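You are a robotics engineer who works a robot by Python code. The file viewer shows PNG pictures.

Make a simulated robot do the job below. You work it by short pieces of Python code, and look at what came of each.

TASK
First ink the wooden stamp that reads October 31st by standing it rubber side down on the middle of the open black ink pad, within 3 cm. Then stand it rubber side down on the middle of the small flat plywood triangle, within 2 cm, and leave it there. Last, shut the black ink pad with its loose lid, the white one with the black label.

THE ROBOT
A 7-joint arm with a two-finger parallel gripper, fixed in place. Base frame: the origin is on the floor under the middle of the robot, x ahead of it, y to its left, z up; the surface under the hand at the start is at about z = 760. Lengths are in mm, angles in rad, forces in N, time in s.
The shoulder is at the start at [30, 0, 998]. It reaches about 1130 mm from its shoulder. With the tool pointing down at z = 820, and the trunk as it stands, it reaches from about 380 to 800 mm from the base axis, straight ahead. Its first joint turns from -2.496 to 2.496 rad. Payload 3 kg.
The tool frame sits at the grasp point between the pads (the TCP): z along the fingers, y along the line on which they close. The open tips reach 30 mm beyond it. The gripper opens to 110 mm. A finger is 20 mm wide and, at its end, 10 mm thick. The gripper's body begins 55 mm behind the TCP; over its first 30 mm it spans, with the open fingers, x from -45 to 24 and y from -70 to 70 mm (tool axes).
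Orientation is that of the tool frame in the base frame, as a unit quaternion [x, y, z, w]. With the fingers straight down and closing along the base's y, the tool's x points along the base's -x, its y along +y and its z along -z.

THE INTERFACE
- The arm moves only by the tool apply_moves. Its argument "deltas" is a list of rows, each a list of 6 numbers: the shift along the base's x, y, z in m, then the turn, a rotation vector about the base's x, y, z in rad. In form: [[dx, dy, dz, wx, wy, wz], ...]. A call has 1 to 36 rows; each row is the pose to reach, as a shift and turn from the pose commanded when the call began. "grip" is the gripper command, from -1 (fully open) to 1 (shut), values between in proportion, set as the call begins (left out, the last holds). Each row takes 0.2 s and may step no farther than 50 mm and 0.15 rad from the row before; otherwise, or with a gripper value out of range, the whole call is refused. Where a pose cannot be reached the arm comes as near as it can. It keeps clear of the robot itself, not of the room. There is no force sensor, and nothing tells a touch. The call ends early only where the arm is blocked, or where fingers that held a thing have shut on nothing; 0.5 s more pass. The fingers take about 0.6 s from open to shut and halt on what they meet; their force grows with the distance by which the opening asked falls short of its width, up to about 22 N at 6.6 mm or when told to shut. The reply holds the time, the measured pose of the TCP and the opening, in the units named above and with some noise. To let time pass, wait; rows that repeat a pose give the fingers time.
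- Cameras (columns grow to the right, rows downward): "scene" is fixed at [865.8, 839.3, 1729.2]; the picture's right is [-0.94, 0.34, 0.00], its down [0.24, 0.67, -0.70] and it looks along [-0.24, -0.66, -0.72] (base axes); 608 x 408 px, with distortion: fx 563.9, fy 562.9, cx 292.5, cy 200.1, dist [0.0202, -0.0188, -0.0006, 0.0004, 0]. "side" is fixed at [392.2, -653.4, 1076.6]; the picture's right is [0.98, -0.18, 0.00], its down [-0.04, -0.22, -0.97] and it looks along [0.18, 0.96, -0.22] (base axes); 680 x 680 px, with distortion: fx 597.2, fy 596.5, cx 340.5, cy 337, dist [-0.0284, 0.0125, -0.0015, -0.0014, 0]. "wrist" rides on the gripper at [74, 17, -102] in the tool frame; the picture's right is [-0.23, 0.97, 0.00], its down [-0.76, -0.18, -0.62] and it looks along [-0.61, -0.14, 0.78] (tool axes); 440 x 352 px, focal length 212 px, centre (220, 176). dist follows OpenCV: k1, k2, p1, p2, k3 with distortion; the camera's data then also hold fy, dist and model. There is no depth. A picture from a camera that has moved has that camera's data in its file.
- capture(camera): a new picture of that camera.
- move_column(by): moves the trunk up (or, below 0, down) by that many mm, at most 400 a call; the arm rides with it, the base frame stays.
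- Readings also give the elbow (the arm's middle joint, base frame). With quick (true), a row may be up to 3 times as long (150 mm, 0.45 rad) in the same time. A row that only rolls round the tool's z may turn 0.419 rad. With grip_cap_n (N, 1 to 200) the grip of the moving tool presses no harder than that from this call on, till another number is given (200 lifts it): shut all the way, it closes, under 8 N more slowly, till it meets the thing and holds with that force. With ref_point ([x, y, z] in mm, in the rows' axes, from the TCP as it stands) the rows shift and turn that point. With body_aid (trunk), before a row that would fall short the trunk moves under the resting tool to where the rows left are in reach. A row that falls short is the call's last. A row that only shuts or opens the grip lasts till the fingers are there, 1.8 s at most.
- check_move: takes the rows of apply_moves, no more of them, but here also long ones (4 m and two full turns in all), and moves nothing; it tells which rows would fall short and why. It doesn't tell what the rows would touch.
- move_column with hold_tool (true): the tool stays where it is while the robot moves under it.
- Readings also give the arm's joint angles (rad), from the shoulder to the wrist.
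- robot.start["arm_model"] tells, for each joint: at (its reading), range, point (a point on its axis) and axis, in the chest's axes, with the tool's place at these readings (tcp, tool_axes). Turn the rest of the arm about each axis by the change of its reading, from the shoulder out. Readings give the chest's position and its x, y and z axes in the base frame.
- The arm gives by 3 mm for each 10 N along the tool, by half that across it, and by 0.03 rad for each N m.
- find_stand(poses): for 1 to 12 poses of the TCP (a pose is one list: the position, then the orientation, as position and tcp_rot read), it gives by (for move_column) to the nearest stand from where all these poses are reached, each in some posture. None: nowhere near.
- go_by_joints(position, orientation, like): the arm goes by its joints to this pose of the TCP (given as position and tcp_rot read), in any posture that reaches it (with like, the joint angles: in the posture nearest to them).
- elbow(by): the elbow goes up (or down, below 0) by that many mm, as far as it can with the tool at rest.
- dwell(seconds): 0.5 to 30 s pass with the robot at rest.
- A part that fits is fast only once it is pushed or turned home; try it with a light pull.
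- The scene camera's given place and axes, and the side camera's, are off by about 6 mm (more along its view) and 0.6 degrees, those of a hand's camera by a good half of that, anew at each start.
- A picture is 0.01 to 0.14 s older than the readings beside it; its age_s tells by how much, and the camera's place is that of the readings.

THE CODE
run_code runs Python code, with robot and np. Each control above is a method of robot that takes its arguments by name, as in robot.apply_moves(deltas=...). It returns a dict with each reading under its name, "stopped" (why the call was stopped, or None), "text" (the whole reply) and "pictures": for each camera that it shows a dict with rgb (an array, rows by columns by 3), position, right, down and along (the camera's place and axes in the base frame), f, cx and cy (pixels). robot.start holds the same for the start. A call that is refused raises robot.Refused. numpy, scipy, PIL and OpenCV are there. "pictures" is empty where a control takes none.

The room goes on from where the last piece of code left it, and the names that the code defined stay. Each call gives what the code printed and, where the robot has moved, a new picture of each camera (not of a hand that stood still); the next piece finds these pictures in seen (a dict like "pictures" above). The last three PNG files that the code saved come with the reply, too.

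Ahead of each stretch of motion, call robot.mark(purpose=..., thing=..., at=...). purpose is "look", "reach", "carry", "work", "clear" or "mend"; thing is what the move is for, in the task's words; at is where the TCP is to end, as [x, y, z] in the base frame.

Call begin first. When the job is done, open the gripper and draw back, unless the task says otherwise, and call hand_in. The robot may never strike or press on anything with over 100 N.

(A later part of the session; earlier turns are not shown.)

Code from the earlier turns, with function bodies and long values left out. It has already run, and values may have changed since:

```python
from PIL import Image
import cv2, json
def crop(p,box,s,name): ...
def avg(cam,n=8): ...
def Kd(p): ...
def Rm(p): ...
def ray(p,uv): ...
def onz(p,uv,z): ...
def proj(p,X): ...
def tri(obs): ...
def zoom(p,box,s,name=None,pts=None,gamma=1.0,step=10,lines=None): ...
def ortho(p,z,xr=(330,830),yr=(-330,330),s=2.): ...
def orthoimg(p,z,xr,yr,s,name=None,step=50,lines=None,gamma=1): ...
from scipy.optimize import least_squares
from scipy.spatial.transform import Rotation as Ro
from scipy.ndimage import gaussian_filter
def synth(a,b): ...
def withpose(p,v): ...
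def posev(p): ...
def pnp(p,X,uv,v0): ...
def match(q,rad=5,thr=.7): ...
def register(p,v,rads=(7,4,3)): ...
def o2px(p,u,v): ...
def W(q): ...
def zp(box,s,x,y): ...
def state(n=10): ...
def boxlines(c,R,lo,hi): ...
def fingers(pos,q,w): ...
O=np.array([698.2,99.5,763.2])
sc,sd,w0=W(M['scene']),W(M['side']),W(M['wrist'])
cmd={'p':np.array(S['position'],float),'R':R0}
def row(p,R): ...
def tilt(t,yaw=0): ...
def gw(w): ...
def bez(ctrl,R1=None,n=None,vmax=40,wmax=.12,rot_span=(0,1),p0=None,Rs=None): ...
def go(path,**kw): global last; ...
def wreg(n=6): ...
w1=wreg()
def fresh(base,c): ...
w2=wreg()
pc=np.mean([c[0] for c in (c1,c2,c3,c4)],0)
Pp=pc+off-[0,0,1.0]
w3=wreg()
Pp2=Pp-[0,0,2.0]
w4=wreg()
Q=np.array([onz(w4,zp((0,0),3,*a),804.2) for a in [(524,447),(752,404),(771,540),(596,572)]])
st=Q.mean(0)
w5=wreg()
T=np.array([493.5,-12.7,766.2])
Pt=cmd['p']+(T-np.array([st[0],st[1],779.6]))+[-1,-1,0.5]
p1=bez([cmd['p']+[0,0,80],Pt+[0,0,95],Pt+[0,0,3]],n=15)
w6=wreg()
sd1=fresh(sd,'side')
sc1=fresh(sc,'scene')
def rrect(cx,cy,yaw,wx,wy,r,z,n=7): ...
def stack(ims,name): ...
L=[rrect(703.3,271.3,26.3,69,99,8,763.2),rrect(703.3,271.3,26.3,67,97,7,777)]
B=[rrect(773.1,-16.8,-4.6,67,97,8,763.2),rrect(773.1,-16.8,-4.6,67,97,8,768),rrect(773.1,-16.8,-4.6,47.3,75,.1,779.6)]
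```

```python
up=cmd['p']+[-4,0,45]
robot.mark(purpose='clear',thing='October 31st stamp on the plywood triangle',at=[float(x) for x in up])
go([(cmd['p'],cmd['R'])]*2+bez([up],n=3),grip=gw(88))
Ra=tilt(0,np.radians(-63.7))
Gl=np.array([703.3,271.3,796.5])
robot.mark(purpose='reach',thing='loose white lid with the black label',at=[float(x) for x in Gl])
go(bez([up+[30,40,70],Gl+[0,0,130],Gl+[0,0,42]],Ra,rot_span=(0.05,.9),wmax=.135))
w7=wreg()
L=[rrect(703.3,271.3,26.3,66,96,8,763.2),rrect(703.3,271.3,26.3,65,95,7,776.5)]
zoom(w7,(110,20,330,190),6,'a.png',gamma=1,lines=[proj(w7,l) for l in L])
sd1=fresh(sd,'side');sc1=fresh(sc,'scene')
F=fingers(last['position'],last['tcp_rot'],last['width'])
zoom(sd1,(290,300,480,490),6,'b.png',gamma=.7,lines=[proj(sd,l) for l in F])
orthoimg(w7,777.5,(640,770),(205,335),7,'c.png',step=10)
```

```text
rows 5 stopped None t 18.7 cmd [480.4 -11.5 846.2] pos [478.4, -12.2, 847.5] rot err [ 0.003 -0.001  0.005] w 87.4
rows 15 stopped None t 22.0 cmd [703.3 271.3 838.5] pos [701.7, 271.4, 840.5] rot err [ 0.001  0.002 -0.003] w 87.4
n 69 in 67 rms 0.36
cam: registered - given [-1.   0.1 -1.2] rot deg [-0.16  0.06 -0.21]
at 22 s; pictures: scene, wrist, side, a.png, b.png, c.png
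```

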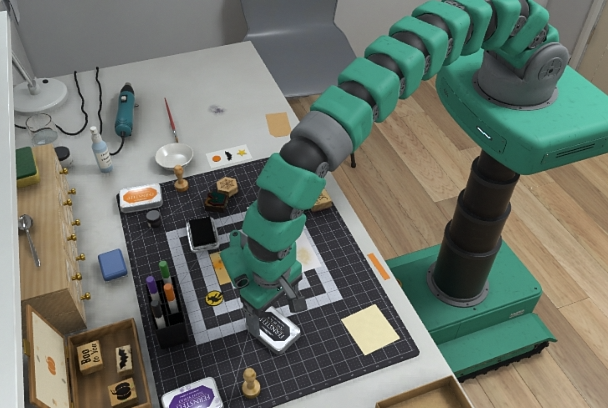

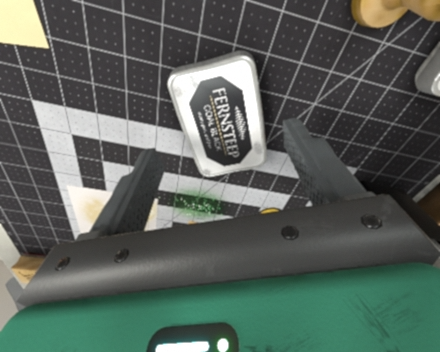

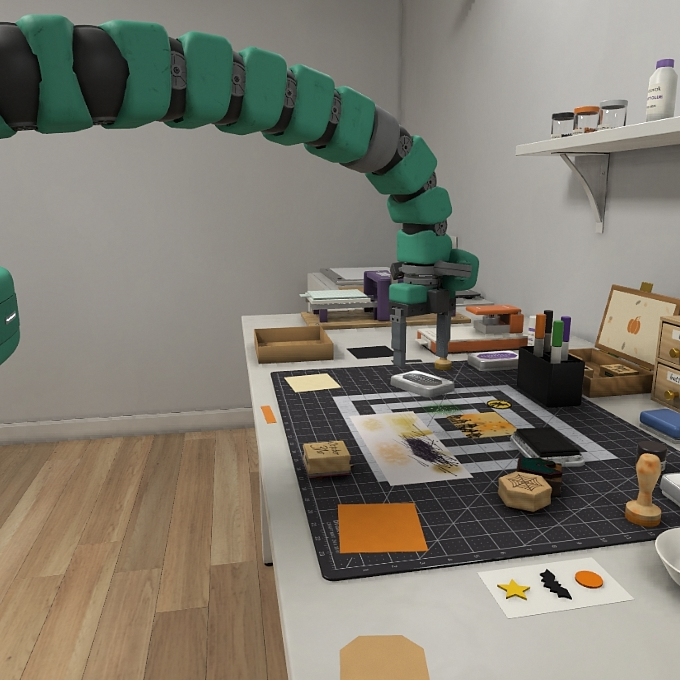

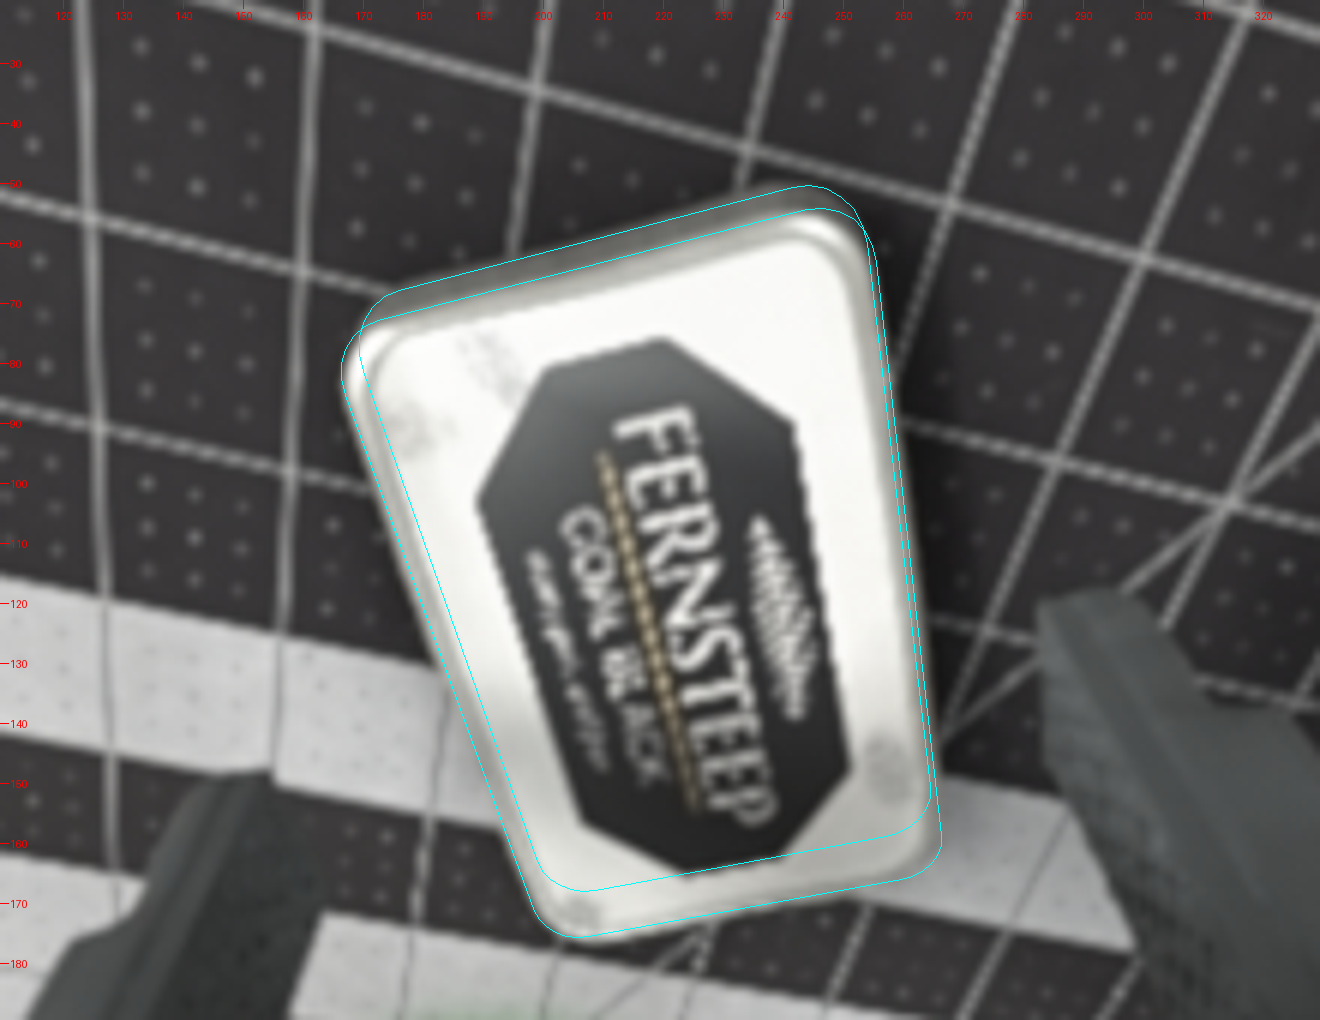

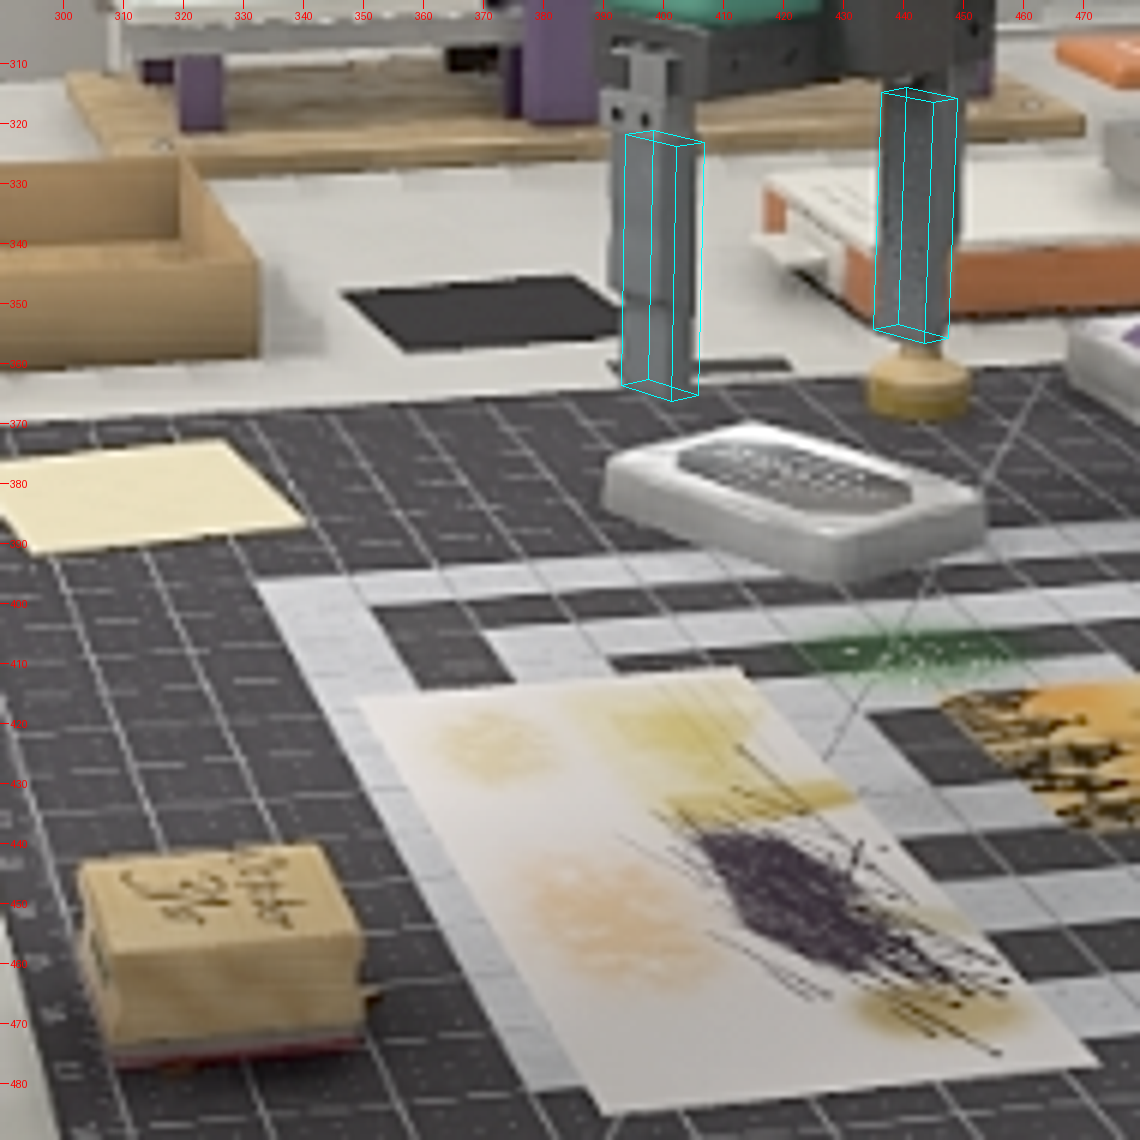

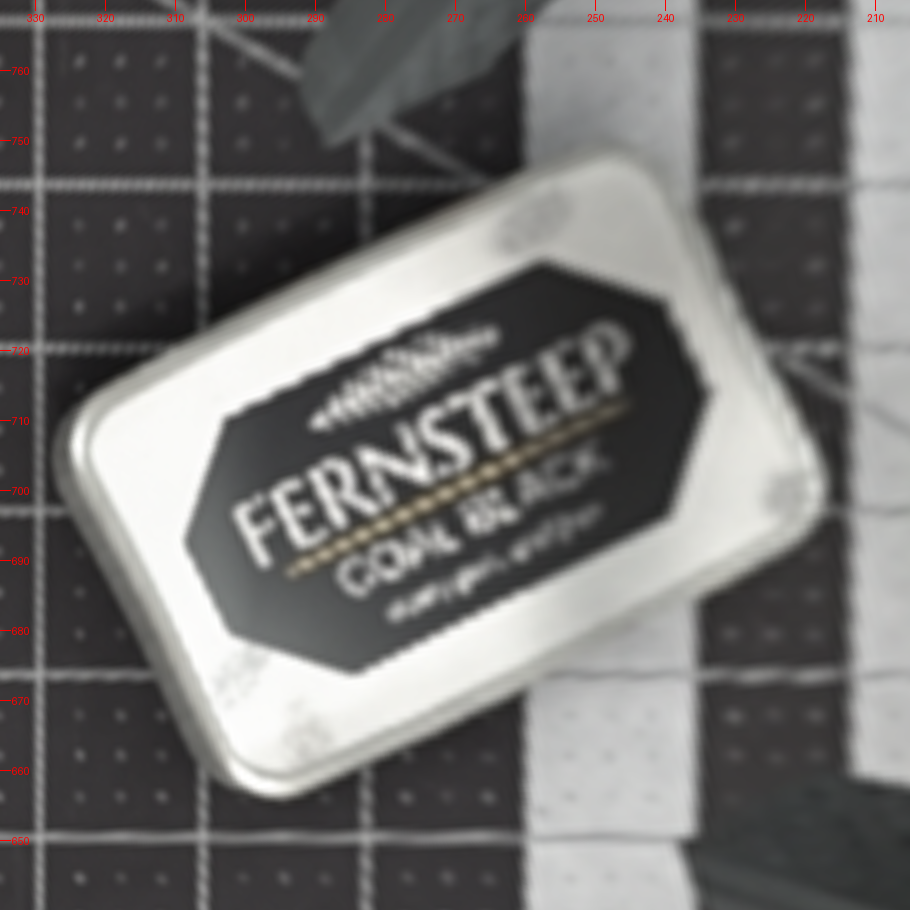

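```python
Gl=np.array([704.8,271.0,795.3])
robot.mark(purpose='reach',thing='loose white lid with the black label',at=[float(x) for x in Gl])
go(bez([Gl],n=5))
if last['stopped'] is None:
    go([(cmd['p'],cmd['R'])],grip=1)
w8=wreg(10); g8=dict(last)
zoom(w8,(110,40,330,210),6,'a.png',gamma=1,lines=[proj(w8,l) for l in L])
sd1=fresh(sd,'side');sc1=fresh(sc,'scene')
stack([zoom(sd1,(375,345,470,405),10,gamma=.7,lines=[proj(sd,l) for l in L]),zoom(sc1,(225,290,320,362),10,lines=[proj(sc,l) for l in L])],'b.png')
orthoimg(w8,777.5,(640,770),(205,335),7,'c.png',step=10)
```

```text
rows 5 stopped None t 23.3 cmd [704.8 271.  795.3] pos [705.4, 269.7, 796.4] rot err [ 0.001  0.002 -0.003] w 87.4
rows 1 stopped None t 24.6 cmd [704.8 271.  795.3] pos [705.7, 270.0, 796.0] rot err [ 0.001  0.002 -0.001] w 65.8
n 33 in 30 rms 0.38
cam: registered - given [-0.6  0.7 -1.9] rot deg [-0.18  0.03 -0.23]
at 25 s; pictures: scene, wrist, side, a.png, b.png, c.png
```

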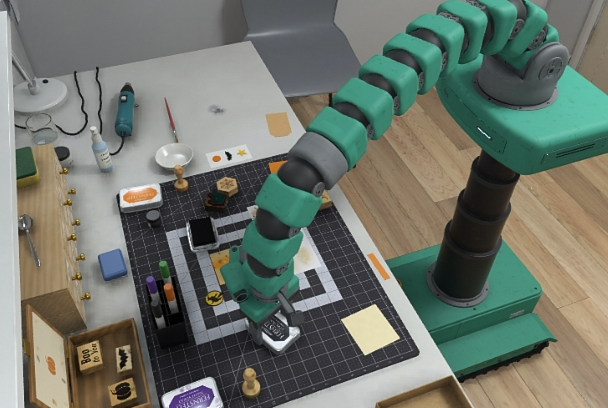

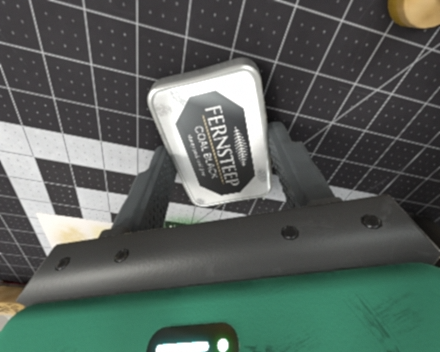

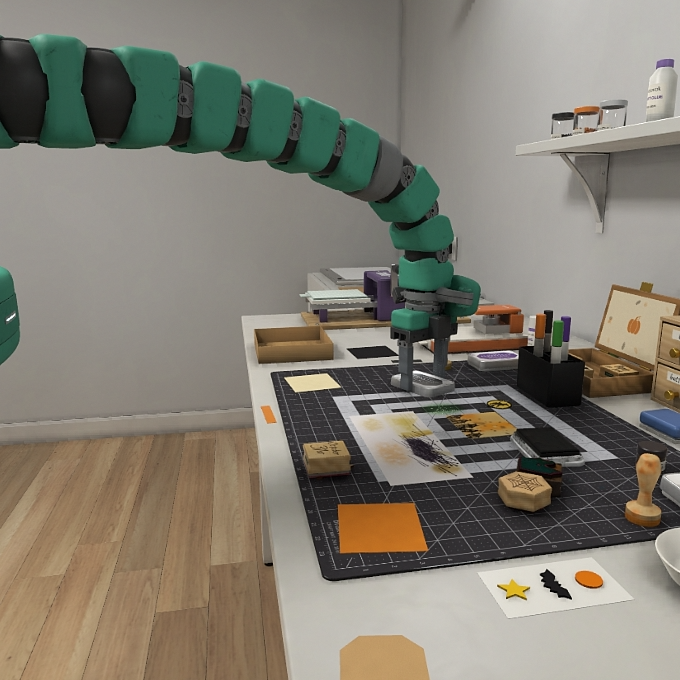

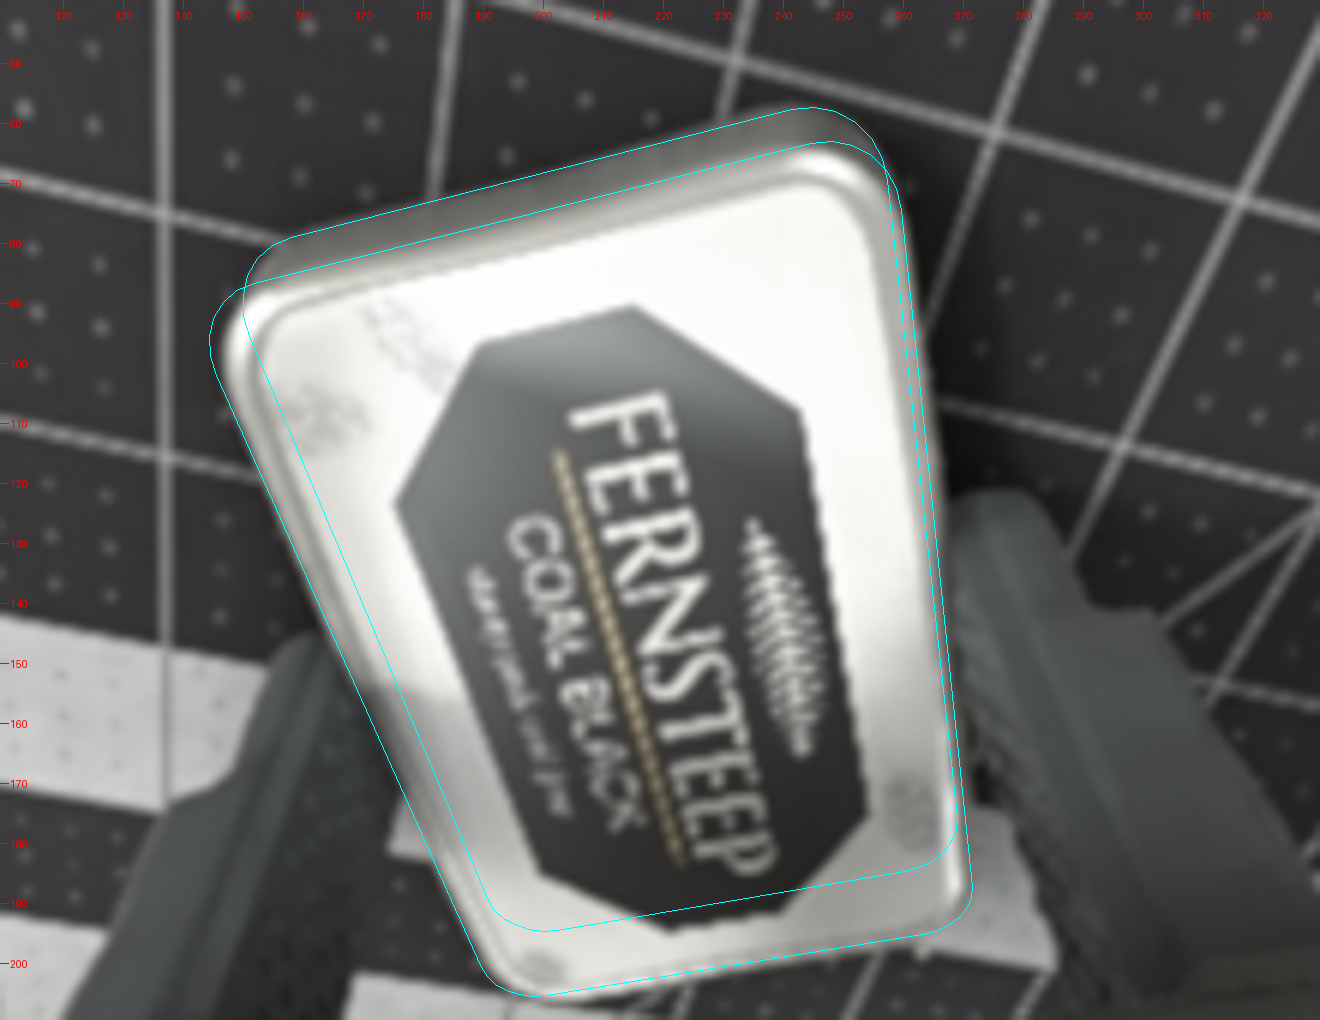

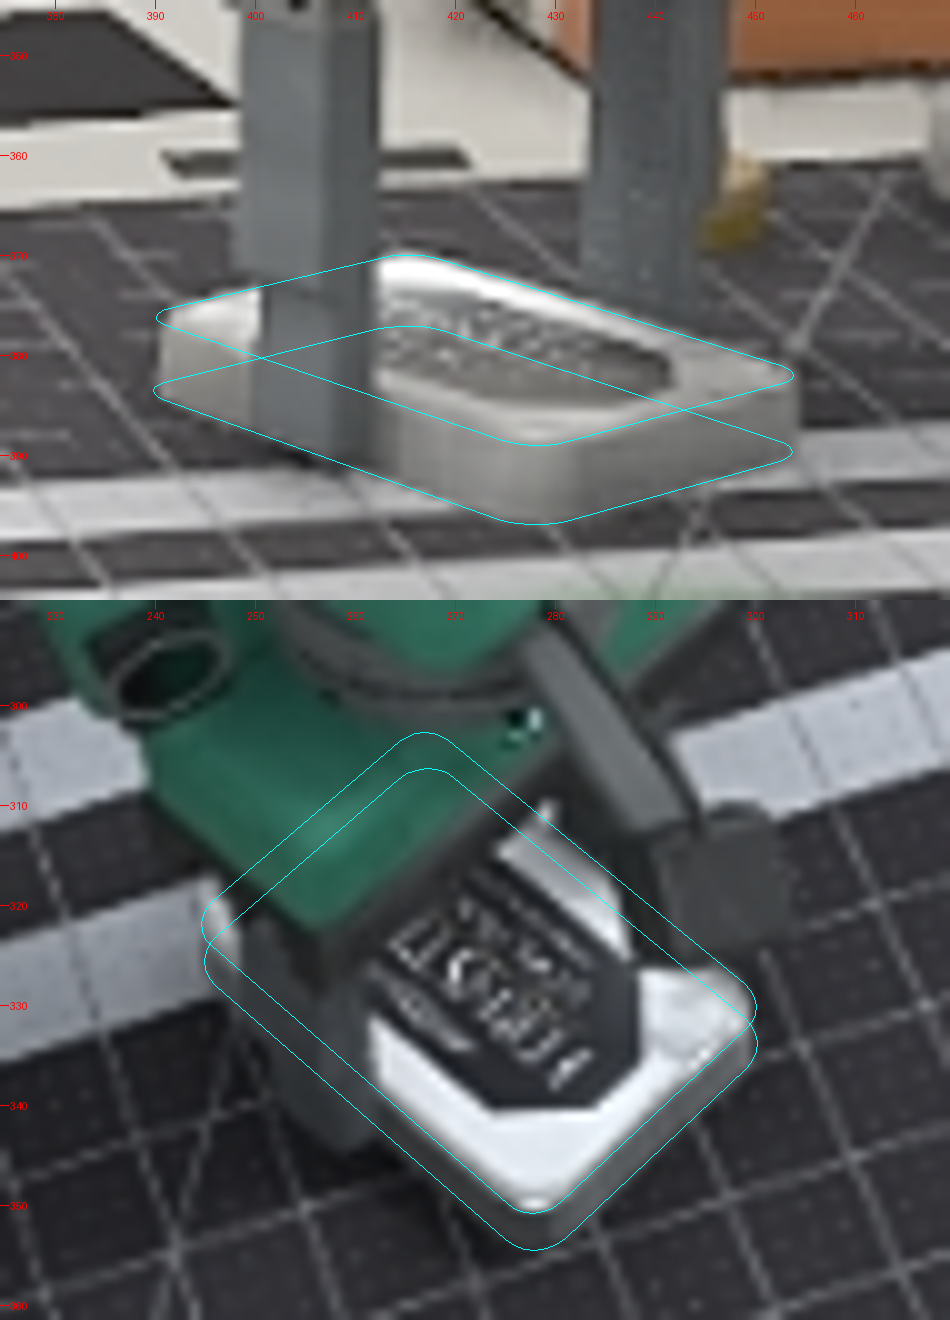

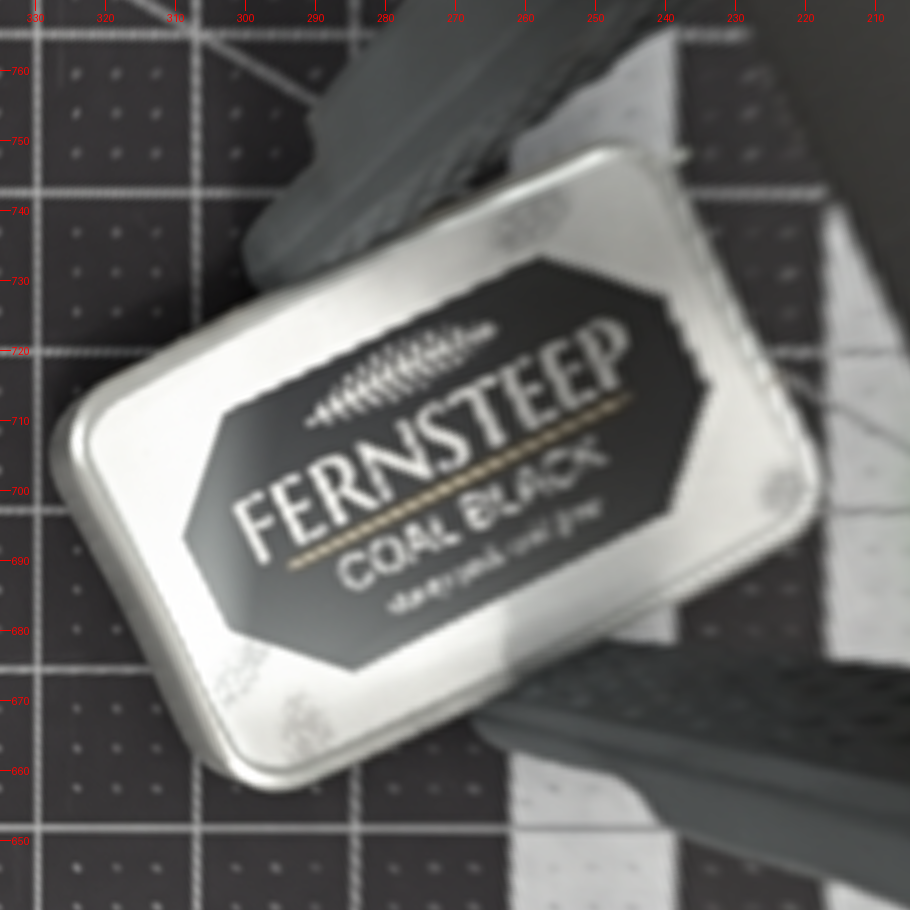

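```python
lab8=[zp((110,40),6,*a) for a in [(481,345),(634,304),(801,410),(869,817),(783,912),(669,935),(539,875),(393,504)]]
Q8=np.array([onz(w8,a,777.5) for a in lab8]); print(Q8.mean(0))
def yawof(Q):
    d=(Q[2]-Q[3])+(Q[7]-Q[6])+(Q[0]-Q[5])+(Q[1]-Q[4]); return np.degrees(np.arctan2(-d[0],d[1]))
print(yawof(Q8))
dy=np.radians(-4.6-yawof(Q8)); Rz=Ro.from_rotvec([0,0,dy]); Rb=Rz*Ra
o=Rz.apply(Gl-np.r_[Q8.mean(0)[:2],763.2])
Hv=np.array([773.1,-16.8,790])+o
robot.mark(purpose='carry',thing='lid onto the black ink pad',at=[float(Hv[0]),float(Hv[1]),800.])
go(bez([Gl+[0,0,85],Hv+[-15,30,75],Hv],Rb,n=14,rot_span=(.15,.85)))
w9=wreg(10)
def carry(Q,a,b): return (Q-a['position'])@Rm(a).T@Rm(b)+b['position']
Q9=carry(Q8,w8,w9); print('lid',Q9.mean(0),yawof(Q9),Q9[:,2].round(1))
L8=[rrect(*Q8.mean(0)[:2],yawof(Q8),66,96,8,763.2),rrect(*Q8.mean(0)[:2],yawof(Q8),65,95,7,776.3)]
L9=[carry(l,w8,w9) for l in L8]
B=[rrect(773.1,-16.8,-4.6,64,94,8,764),rrect(773.1,-16.8,-4.6,47.3,75,.1,779.6)]
zoom(w9,(110,20,330,215),6,'a.png',gamma=.8,lines=[proj(w9,l) for l in B],pts=lab8)
sd1=fresh(sd,'side');sc1=fresh(sc,'scene')
zoom(sd1,(495,395,605,475),12,'b.png',gamma=.7,lines=[proj(sd,l) for l in L9+B[:1]])
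zoom(sc1,(170,195,235,260),14,'c.png',gamma=.7,lines=[proj(sc,l) for l in L9+B[:1]])
```

```text
[703.97220388 271.23359748 777.5       ]
26.667909625612047
rows 14 stopped None t 27.9 cmd [773.7 -17.4 822.1] pos [772.3, -20.0, 821.7] rot err [ 0.003 -0.     0.003] w 65.8
n 31 in 29 rms 0.29
cam: registered - given [-0.1 -0.7 -1.5] rot deg [-0.1   0.05 -0.22]
lid [772.47233106 -19.35192519 802.14861582] -4.524844099699192 [802.1 802.2 802.2 802.2 802.1 802.1 802.1 802.1]
at 28 s; pictures: scene, wrist, side, a.png, b.png, c.png
```

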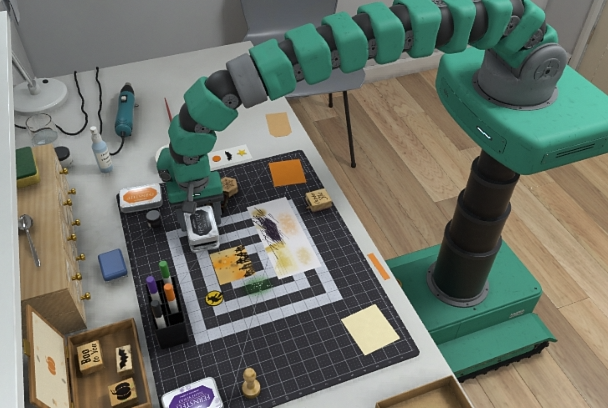

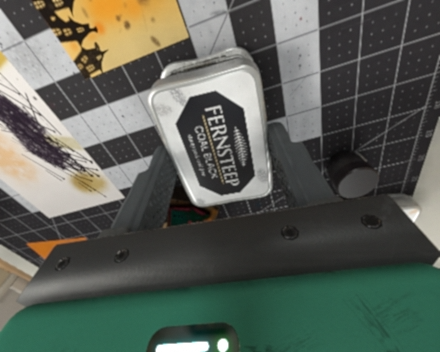

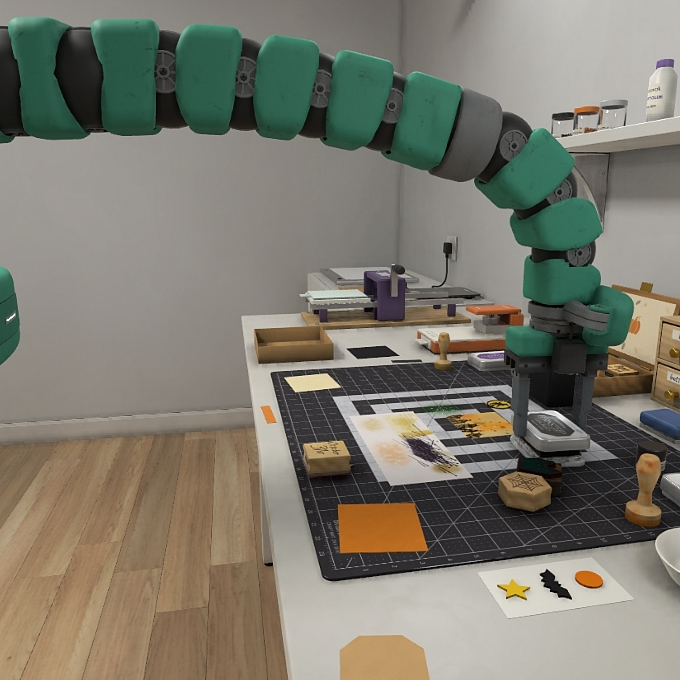

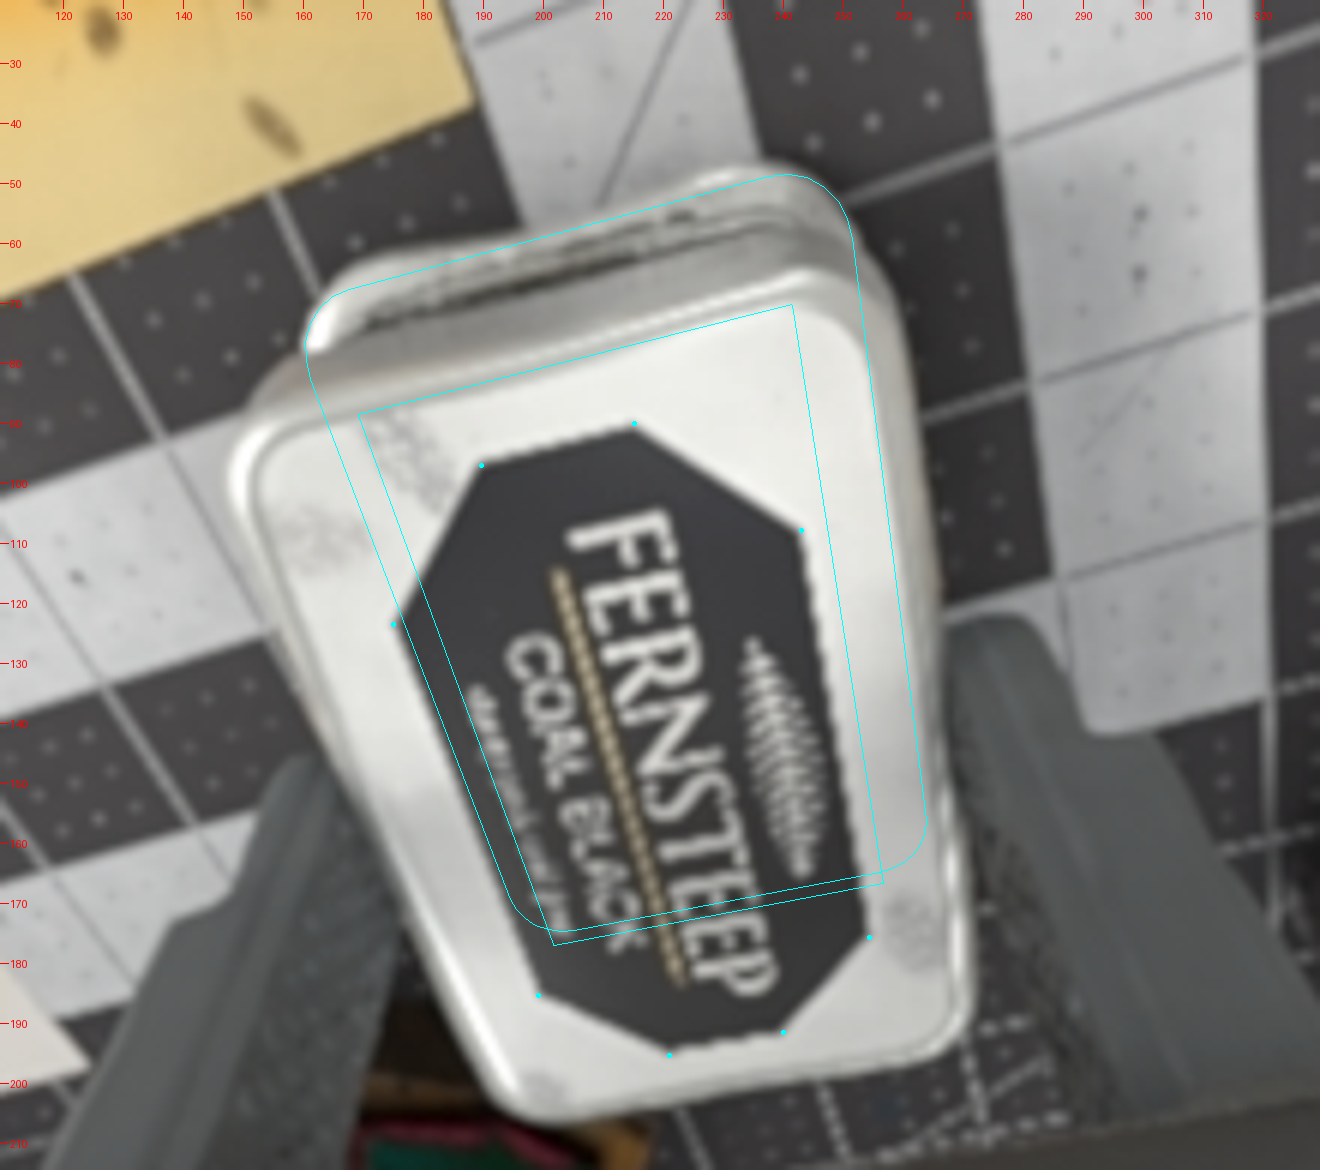

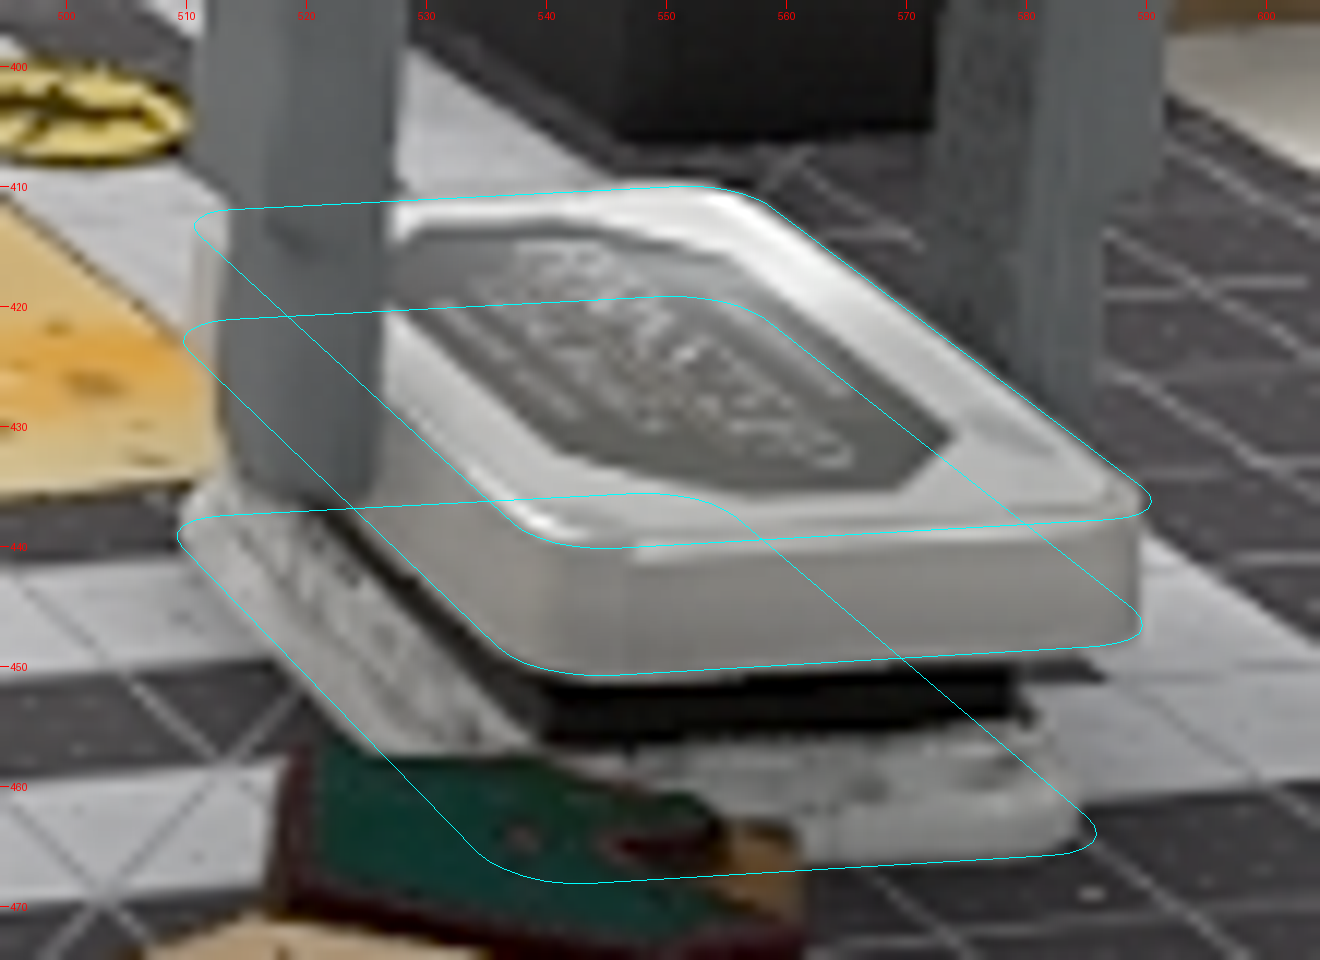

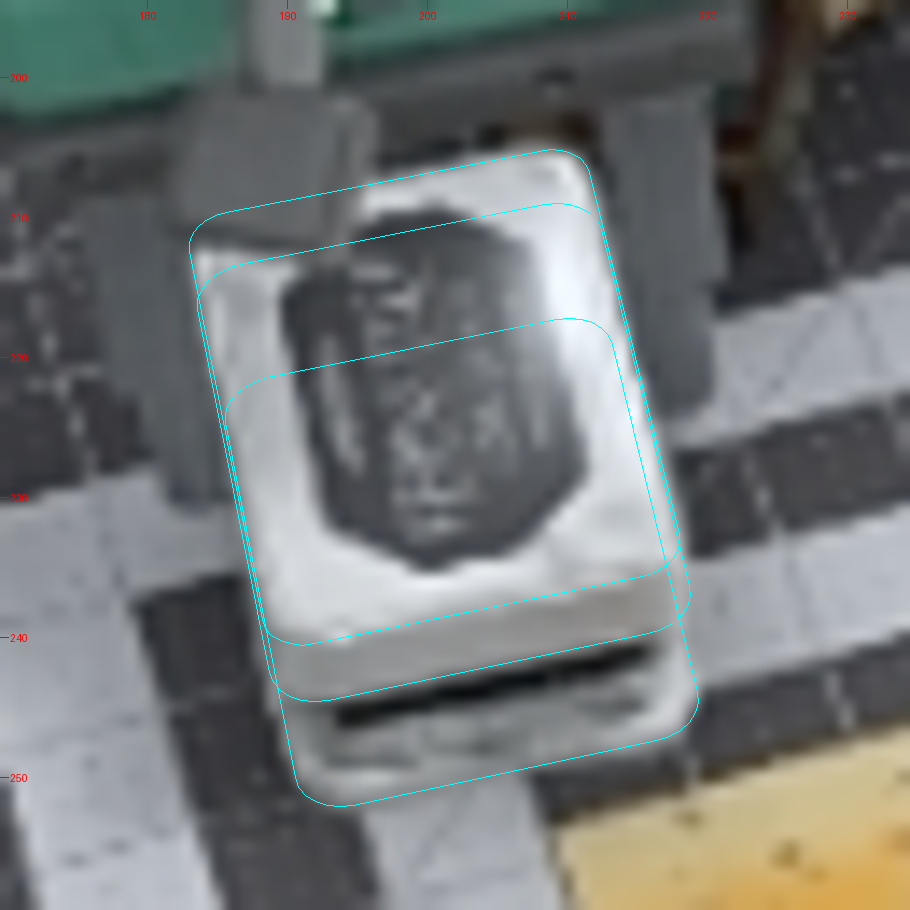

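```python
from scipy.spatial import ConvexHull
from scipy.ndimage import map_coordinates
def hull(p,rings):
    uv=proj(p,np.vstack(rings)); h=ConvexHull(uv); return uv[h.vertices],h.equations
def edges(p,rings,sign,rng=3.5,con=50):
    g=cv2.cvtColor(p['rgb'],cv2.COLOR_RGB2GRAY).astype(float); V,_=hull(p,rings); V=np.vstack([V,V[:1]])
    s=np.r_[0,np.cumsum(np.linalg.norm(np.diff(V,axis=0),axis=1))]; out=[]
    f=lambda t:np.array([np.interp(t%s[-1],s,V[:,0]),np.interp(t%s[-1],s,V[:,1])])
    for t in np.arange(0,s[-1],1.5):
        c=f(t);d=f(t+.7)-f(t-.7);n=np.array([d[1],-d[0]]);n/=np.linalg.norm(n)
        if not(5<c[0]<g.shape[1]-5 and 5<c[1]<g.shape[0]-5): continue
        u=np.arange(-rng-2,rng+2.01,.1);pr=map_coordinates(g,[c[1]+u*n[1],c[0]+u*n[0]],order=1)
        gr=-sign*np.gradient(gaussian_filter(pr,6));k=gr[20:-20].argmax()+20
        if k in(20,len(u)-21) or sign*(pr[k-20]-pr[k+20])<con: continue
        out.append(c+u[k]*n)
    return np.array(out).reshape(-1,2)
def sdist(p,rings,E):
    _,eq=hull(p,rings); return (E@eq[:,:2].T+eq[:,2]).max(1)
views={'w1':w1,'w2':w2,'w3':w3,'w4':w4,'w5':w5,'sd':sd,'sc':sc,'w0':w0}
fb=lambda x:[rrect(x[0],x[1],x[2],x[3],x[4],x[5],764),rrect(x[0],x[1],x[2],x[3],x[4],x[5],767.5)]
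fk=lambda x:[rrect(x[0],x[1],x[2],x[3],x[4],.3,x[5]),rrect(x[0],x[1],x[2],x[3],x[4],.3,779.6)]
def fit(f,x,sign,views,con=50):
    for it in range(3):
        E={k:edges(p,f(x),sign,con=con) for k,p in views.items()}
        r=least_squares(lambda x:np.concatenate([sdist(views[k],f(x),E[k]) for k in views]),x,loss='cauchy',f_scale=.4,diff_step=1e-4); x=r.x
    print(x.round(2),{k:(len(E[k]),np.median(sdist(views[k],f(x),E[k])).round(2)) for k in views if len(E[k])}); return x,E
xb,E=fit(fb,np.array([773.1,-16.5,-4.6,64,94,9]),1,views)
xk,_=fit(fk,np.array([773.1,-16.5,-4.6,47,75,774]),-1,views)
xb2,E2=fit(fb,xb,1,dict(views,w9=w9))
stack([zoom(w9,(140,35,290,100),7,lines=[proj(w9,l) for l in fb(xb)]),zoom(w4,(135,65,300,150),6,lines=[proj(w4,l) for l in fb(xb)+fk(xk)]),zoom(w2,(0,20,150,150),5,lines=[proj(w2,l) for l in fb(xb)+fk(xk)])],'a.png')
stack([orthoimg(p,802.1,(725,820),(-80,40),6,step=10,lines=[np.vstack([Q9,Q9[:1]])]) for p in (sd1,sc1)],'b.png')
zoom(w9,(0,0,440,260),3,'c.png',step=20,pts=w9['U'])
```

```text
[773.21 -16.77  -4.83  67.17  96.7   15.65] {'w1': (78, np.float64(-0.53)), 'w2': (48, np.float64(0.02)), 'w3': (98, np.float64(0.11)), 'w4': (84, np.float64(0.13)), 'w5': (91, np.float64(0.09)), 'sd': (33, np.float64(-0.4)), 'sc': (37, np.float64(-0.28)), 'w0': (45, np.float64(0.41))}
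[772.92 -16.55  -4.08  48.99  76.17 772.78] {'w1': (135, np.float64(-0.01)), 'w2': (95, np.float64(0.24)), 'w3': (144, np.float64(0.05)), 'w4': (132, np.float64(0.09)), 'w5': (137, np.float64(-0.03)), 'sd': (82, np.float64(-0.0)), 'sc': (49, np.float64(-0.22)), 'w0': (69, np.float64(-0.82))}
[773.37 -16.76  -4.75  67.51  96.82  15.86] {'w1': (77, np.float64(-0.58)), 'w2': (49, np.float64(-0.23)), 'w3': (98, np.float64(0.1)), 'w4': (84, np.float64(0.09)), 'w5': (90, np.float64(0.0)), 'sd': (33, np.float64(-0.41)), 'sc': (35, np.float64(-0.41)), 'w0': (46, np.float64(0.35)), 'w9': (110, np.float64(1.55))}
at 28 s; pictures: a.png, b.png, c.png
```

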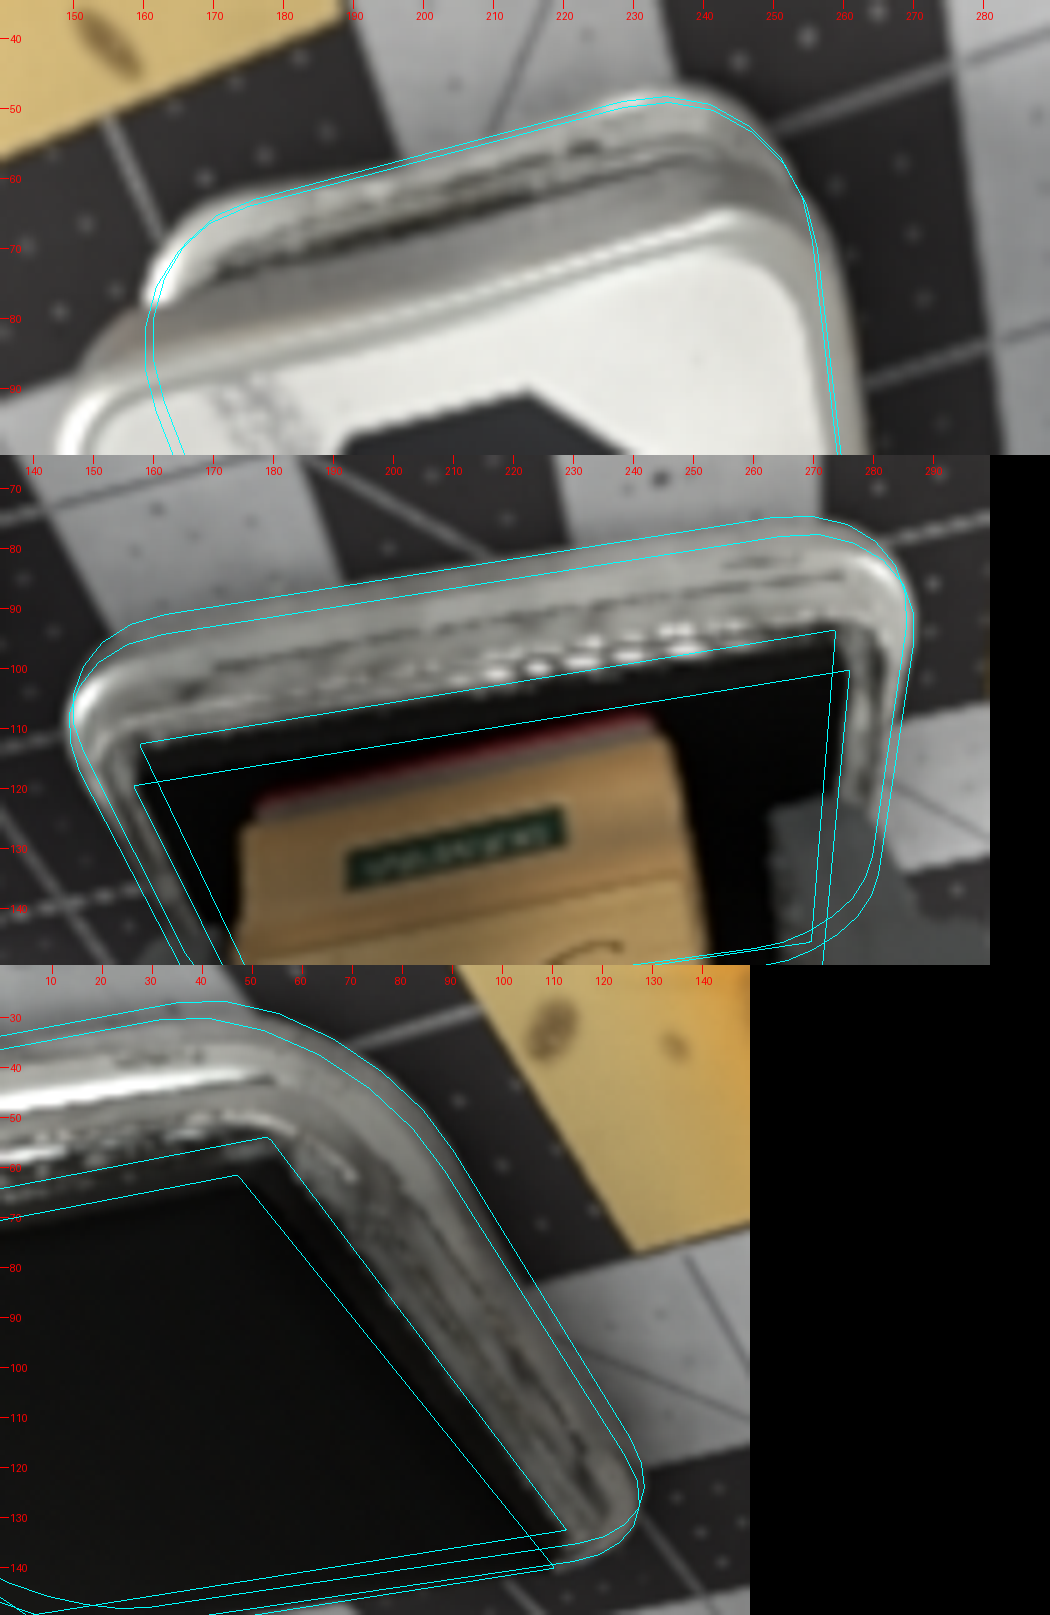

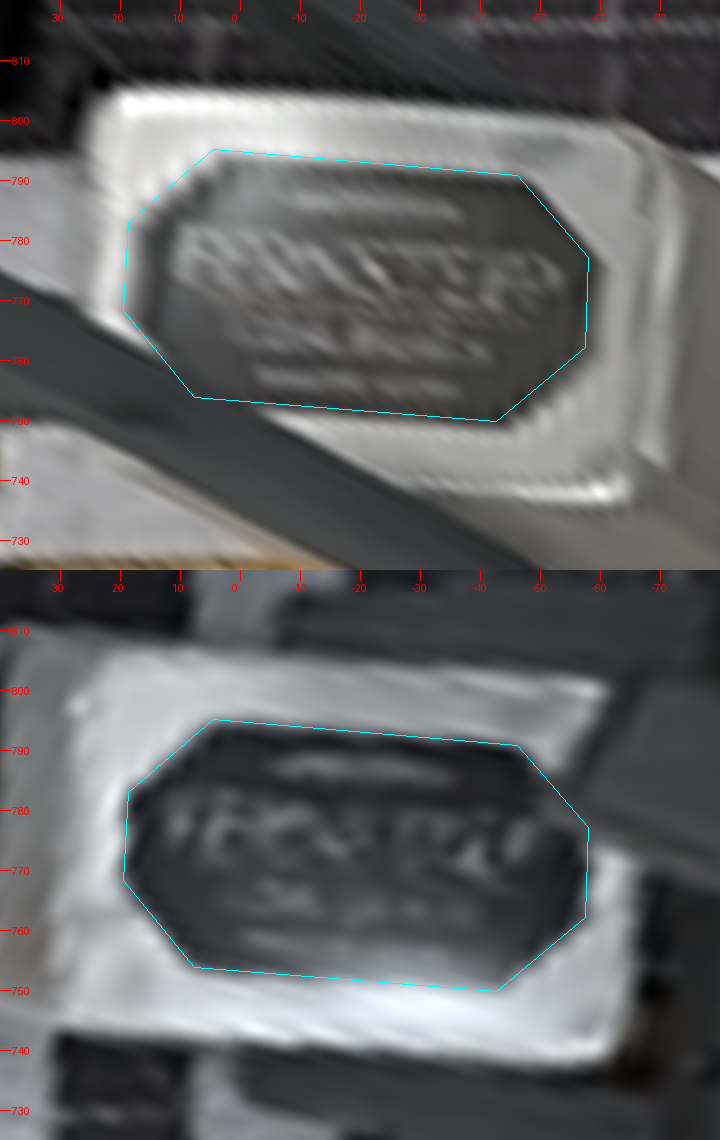

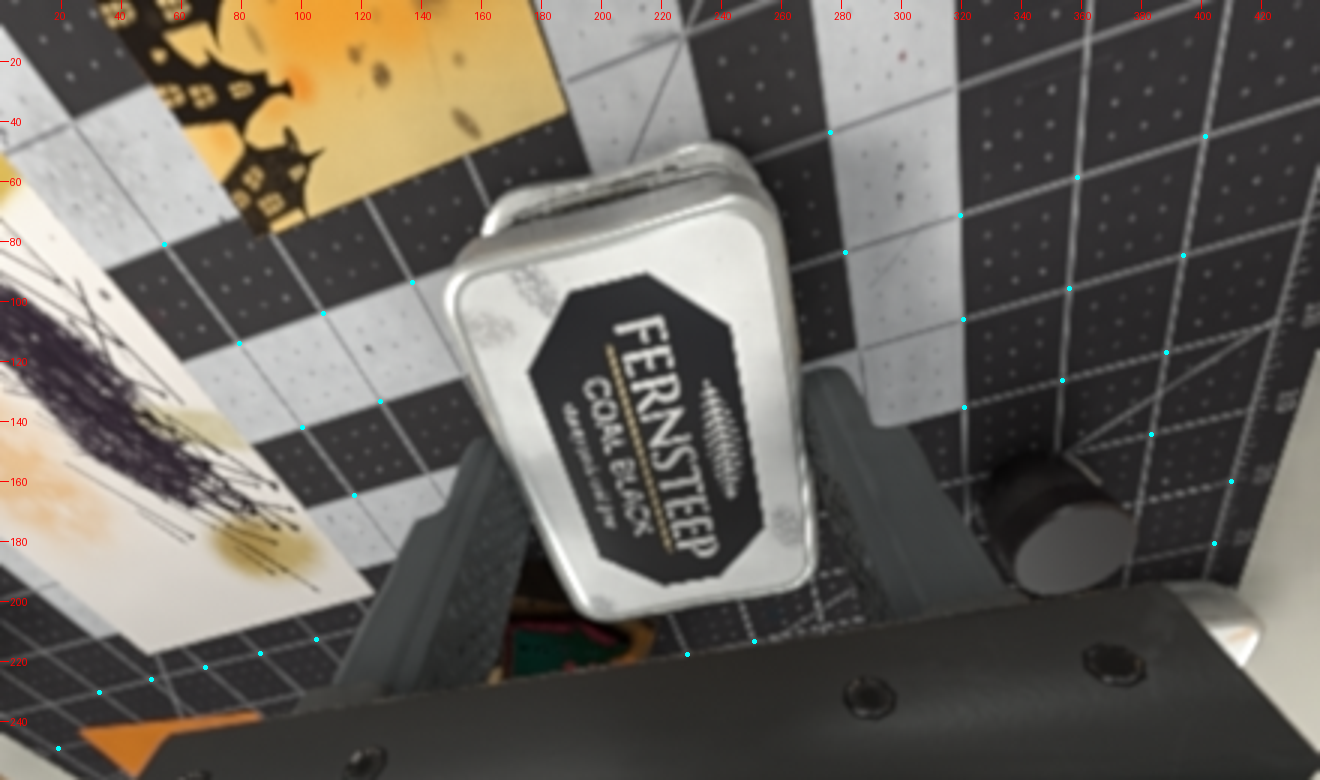

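```python
# ignore grid matches that fall on the gripper's body
_match=match
def match(q,rad=5,thr=.7):
    X,U=_match(q,rad,thr)
    if q['rgb'].shape[1]==440:
        k=U[:,1]<(246-U[:,0]*0.135)-6; X,U=X[k],U[k]
    return X,U
w8=W(register(w8['raw'],posev(w8)-np.r_[0,0,0,O],rads=(3,)))
w9=W(register(w9['raw'],posev(w9)-np.r_[0,0,0,O],rads=(3,)))
Q8=np.array([onz(w8,a,777.5) for a in lab8]); Q9=carry(Q8,w8,w9); print(Q8.mean(0),'lid',Q9.mean(0),yawof(Q9))
d=np.r_[np.array([773.2,-16.3])-Q9.mean(0)[:2],-11.]; print(d); assert np.linalg.norm(d[:2])<5
robot.mark(purpose='carry',thing='lid onto the black ink pad',at=[float(x) for x in cmd['p']+d-[0,0,8]])
go(bez([cmd['p']+[d[0],d[1],-5],cmd['p']+d],n=3))
def lidcheck():
    global w10,sd1,sc1,Q10
    w10=wreg(10); Q10=carry(Q8,w8,w10); print('lid',Q10.mean(0),yawof(Q10),Q10[:,2].round(1))
    L10=[carry(l,w8,w10) for l in L8]
    zoom(w10,(110,20,330,215),5,'a.png',gamma=.8,lines=[proj(w10,l) for l in fb(xb)],pts=lab8)
    sd1=fresh(sd,'side');sc1=fresh(sc,'scene')
    stack([zoom(sd1,(495,405,605,475),10,gamma=.7),zoom(sc1,(170,200,235,260),12,gamma=.7)],'b.png')
    stack([orthoimg(p,Q10[:,2].mean(),(725,820),(-80,40),6,step=10,lines=[np.vstack([Q10,Q10[:1]])]) for p in (sd1,sc1)],'c.png')
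lidcheck()
```

```text
n 30 in 28 rms 0.38
n 28 in 27 rms 0.31
[703.98841173 271.25324138 777.5       ] lid [772.41199808 -19.37536625 802.1388309 ] -4.5194281996540004
[  0.78800192   3.07536625 -11.        ]
rows 3 stopped None t 28.9 cmd [774.5 -14.4 811.1] pos [774.4, -15.2, 810.9] rot err [ 0.003 -0.     0.003] w 65.8
n 24 in 24 rms 0.31
cam: registered - given [-0.2 -0.7 -1.4] rot deg [-0.21  0.25 -0.3 ]
lid [773.41961893 -14.40777718 792.11311446] -4.49221729627494 [792.1 792.2 792.3 792.2 792.1 792.  791.9 792. ]
at 29 s; pictures: scene, wrist, side, a.png, b.png, c.png
```

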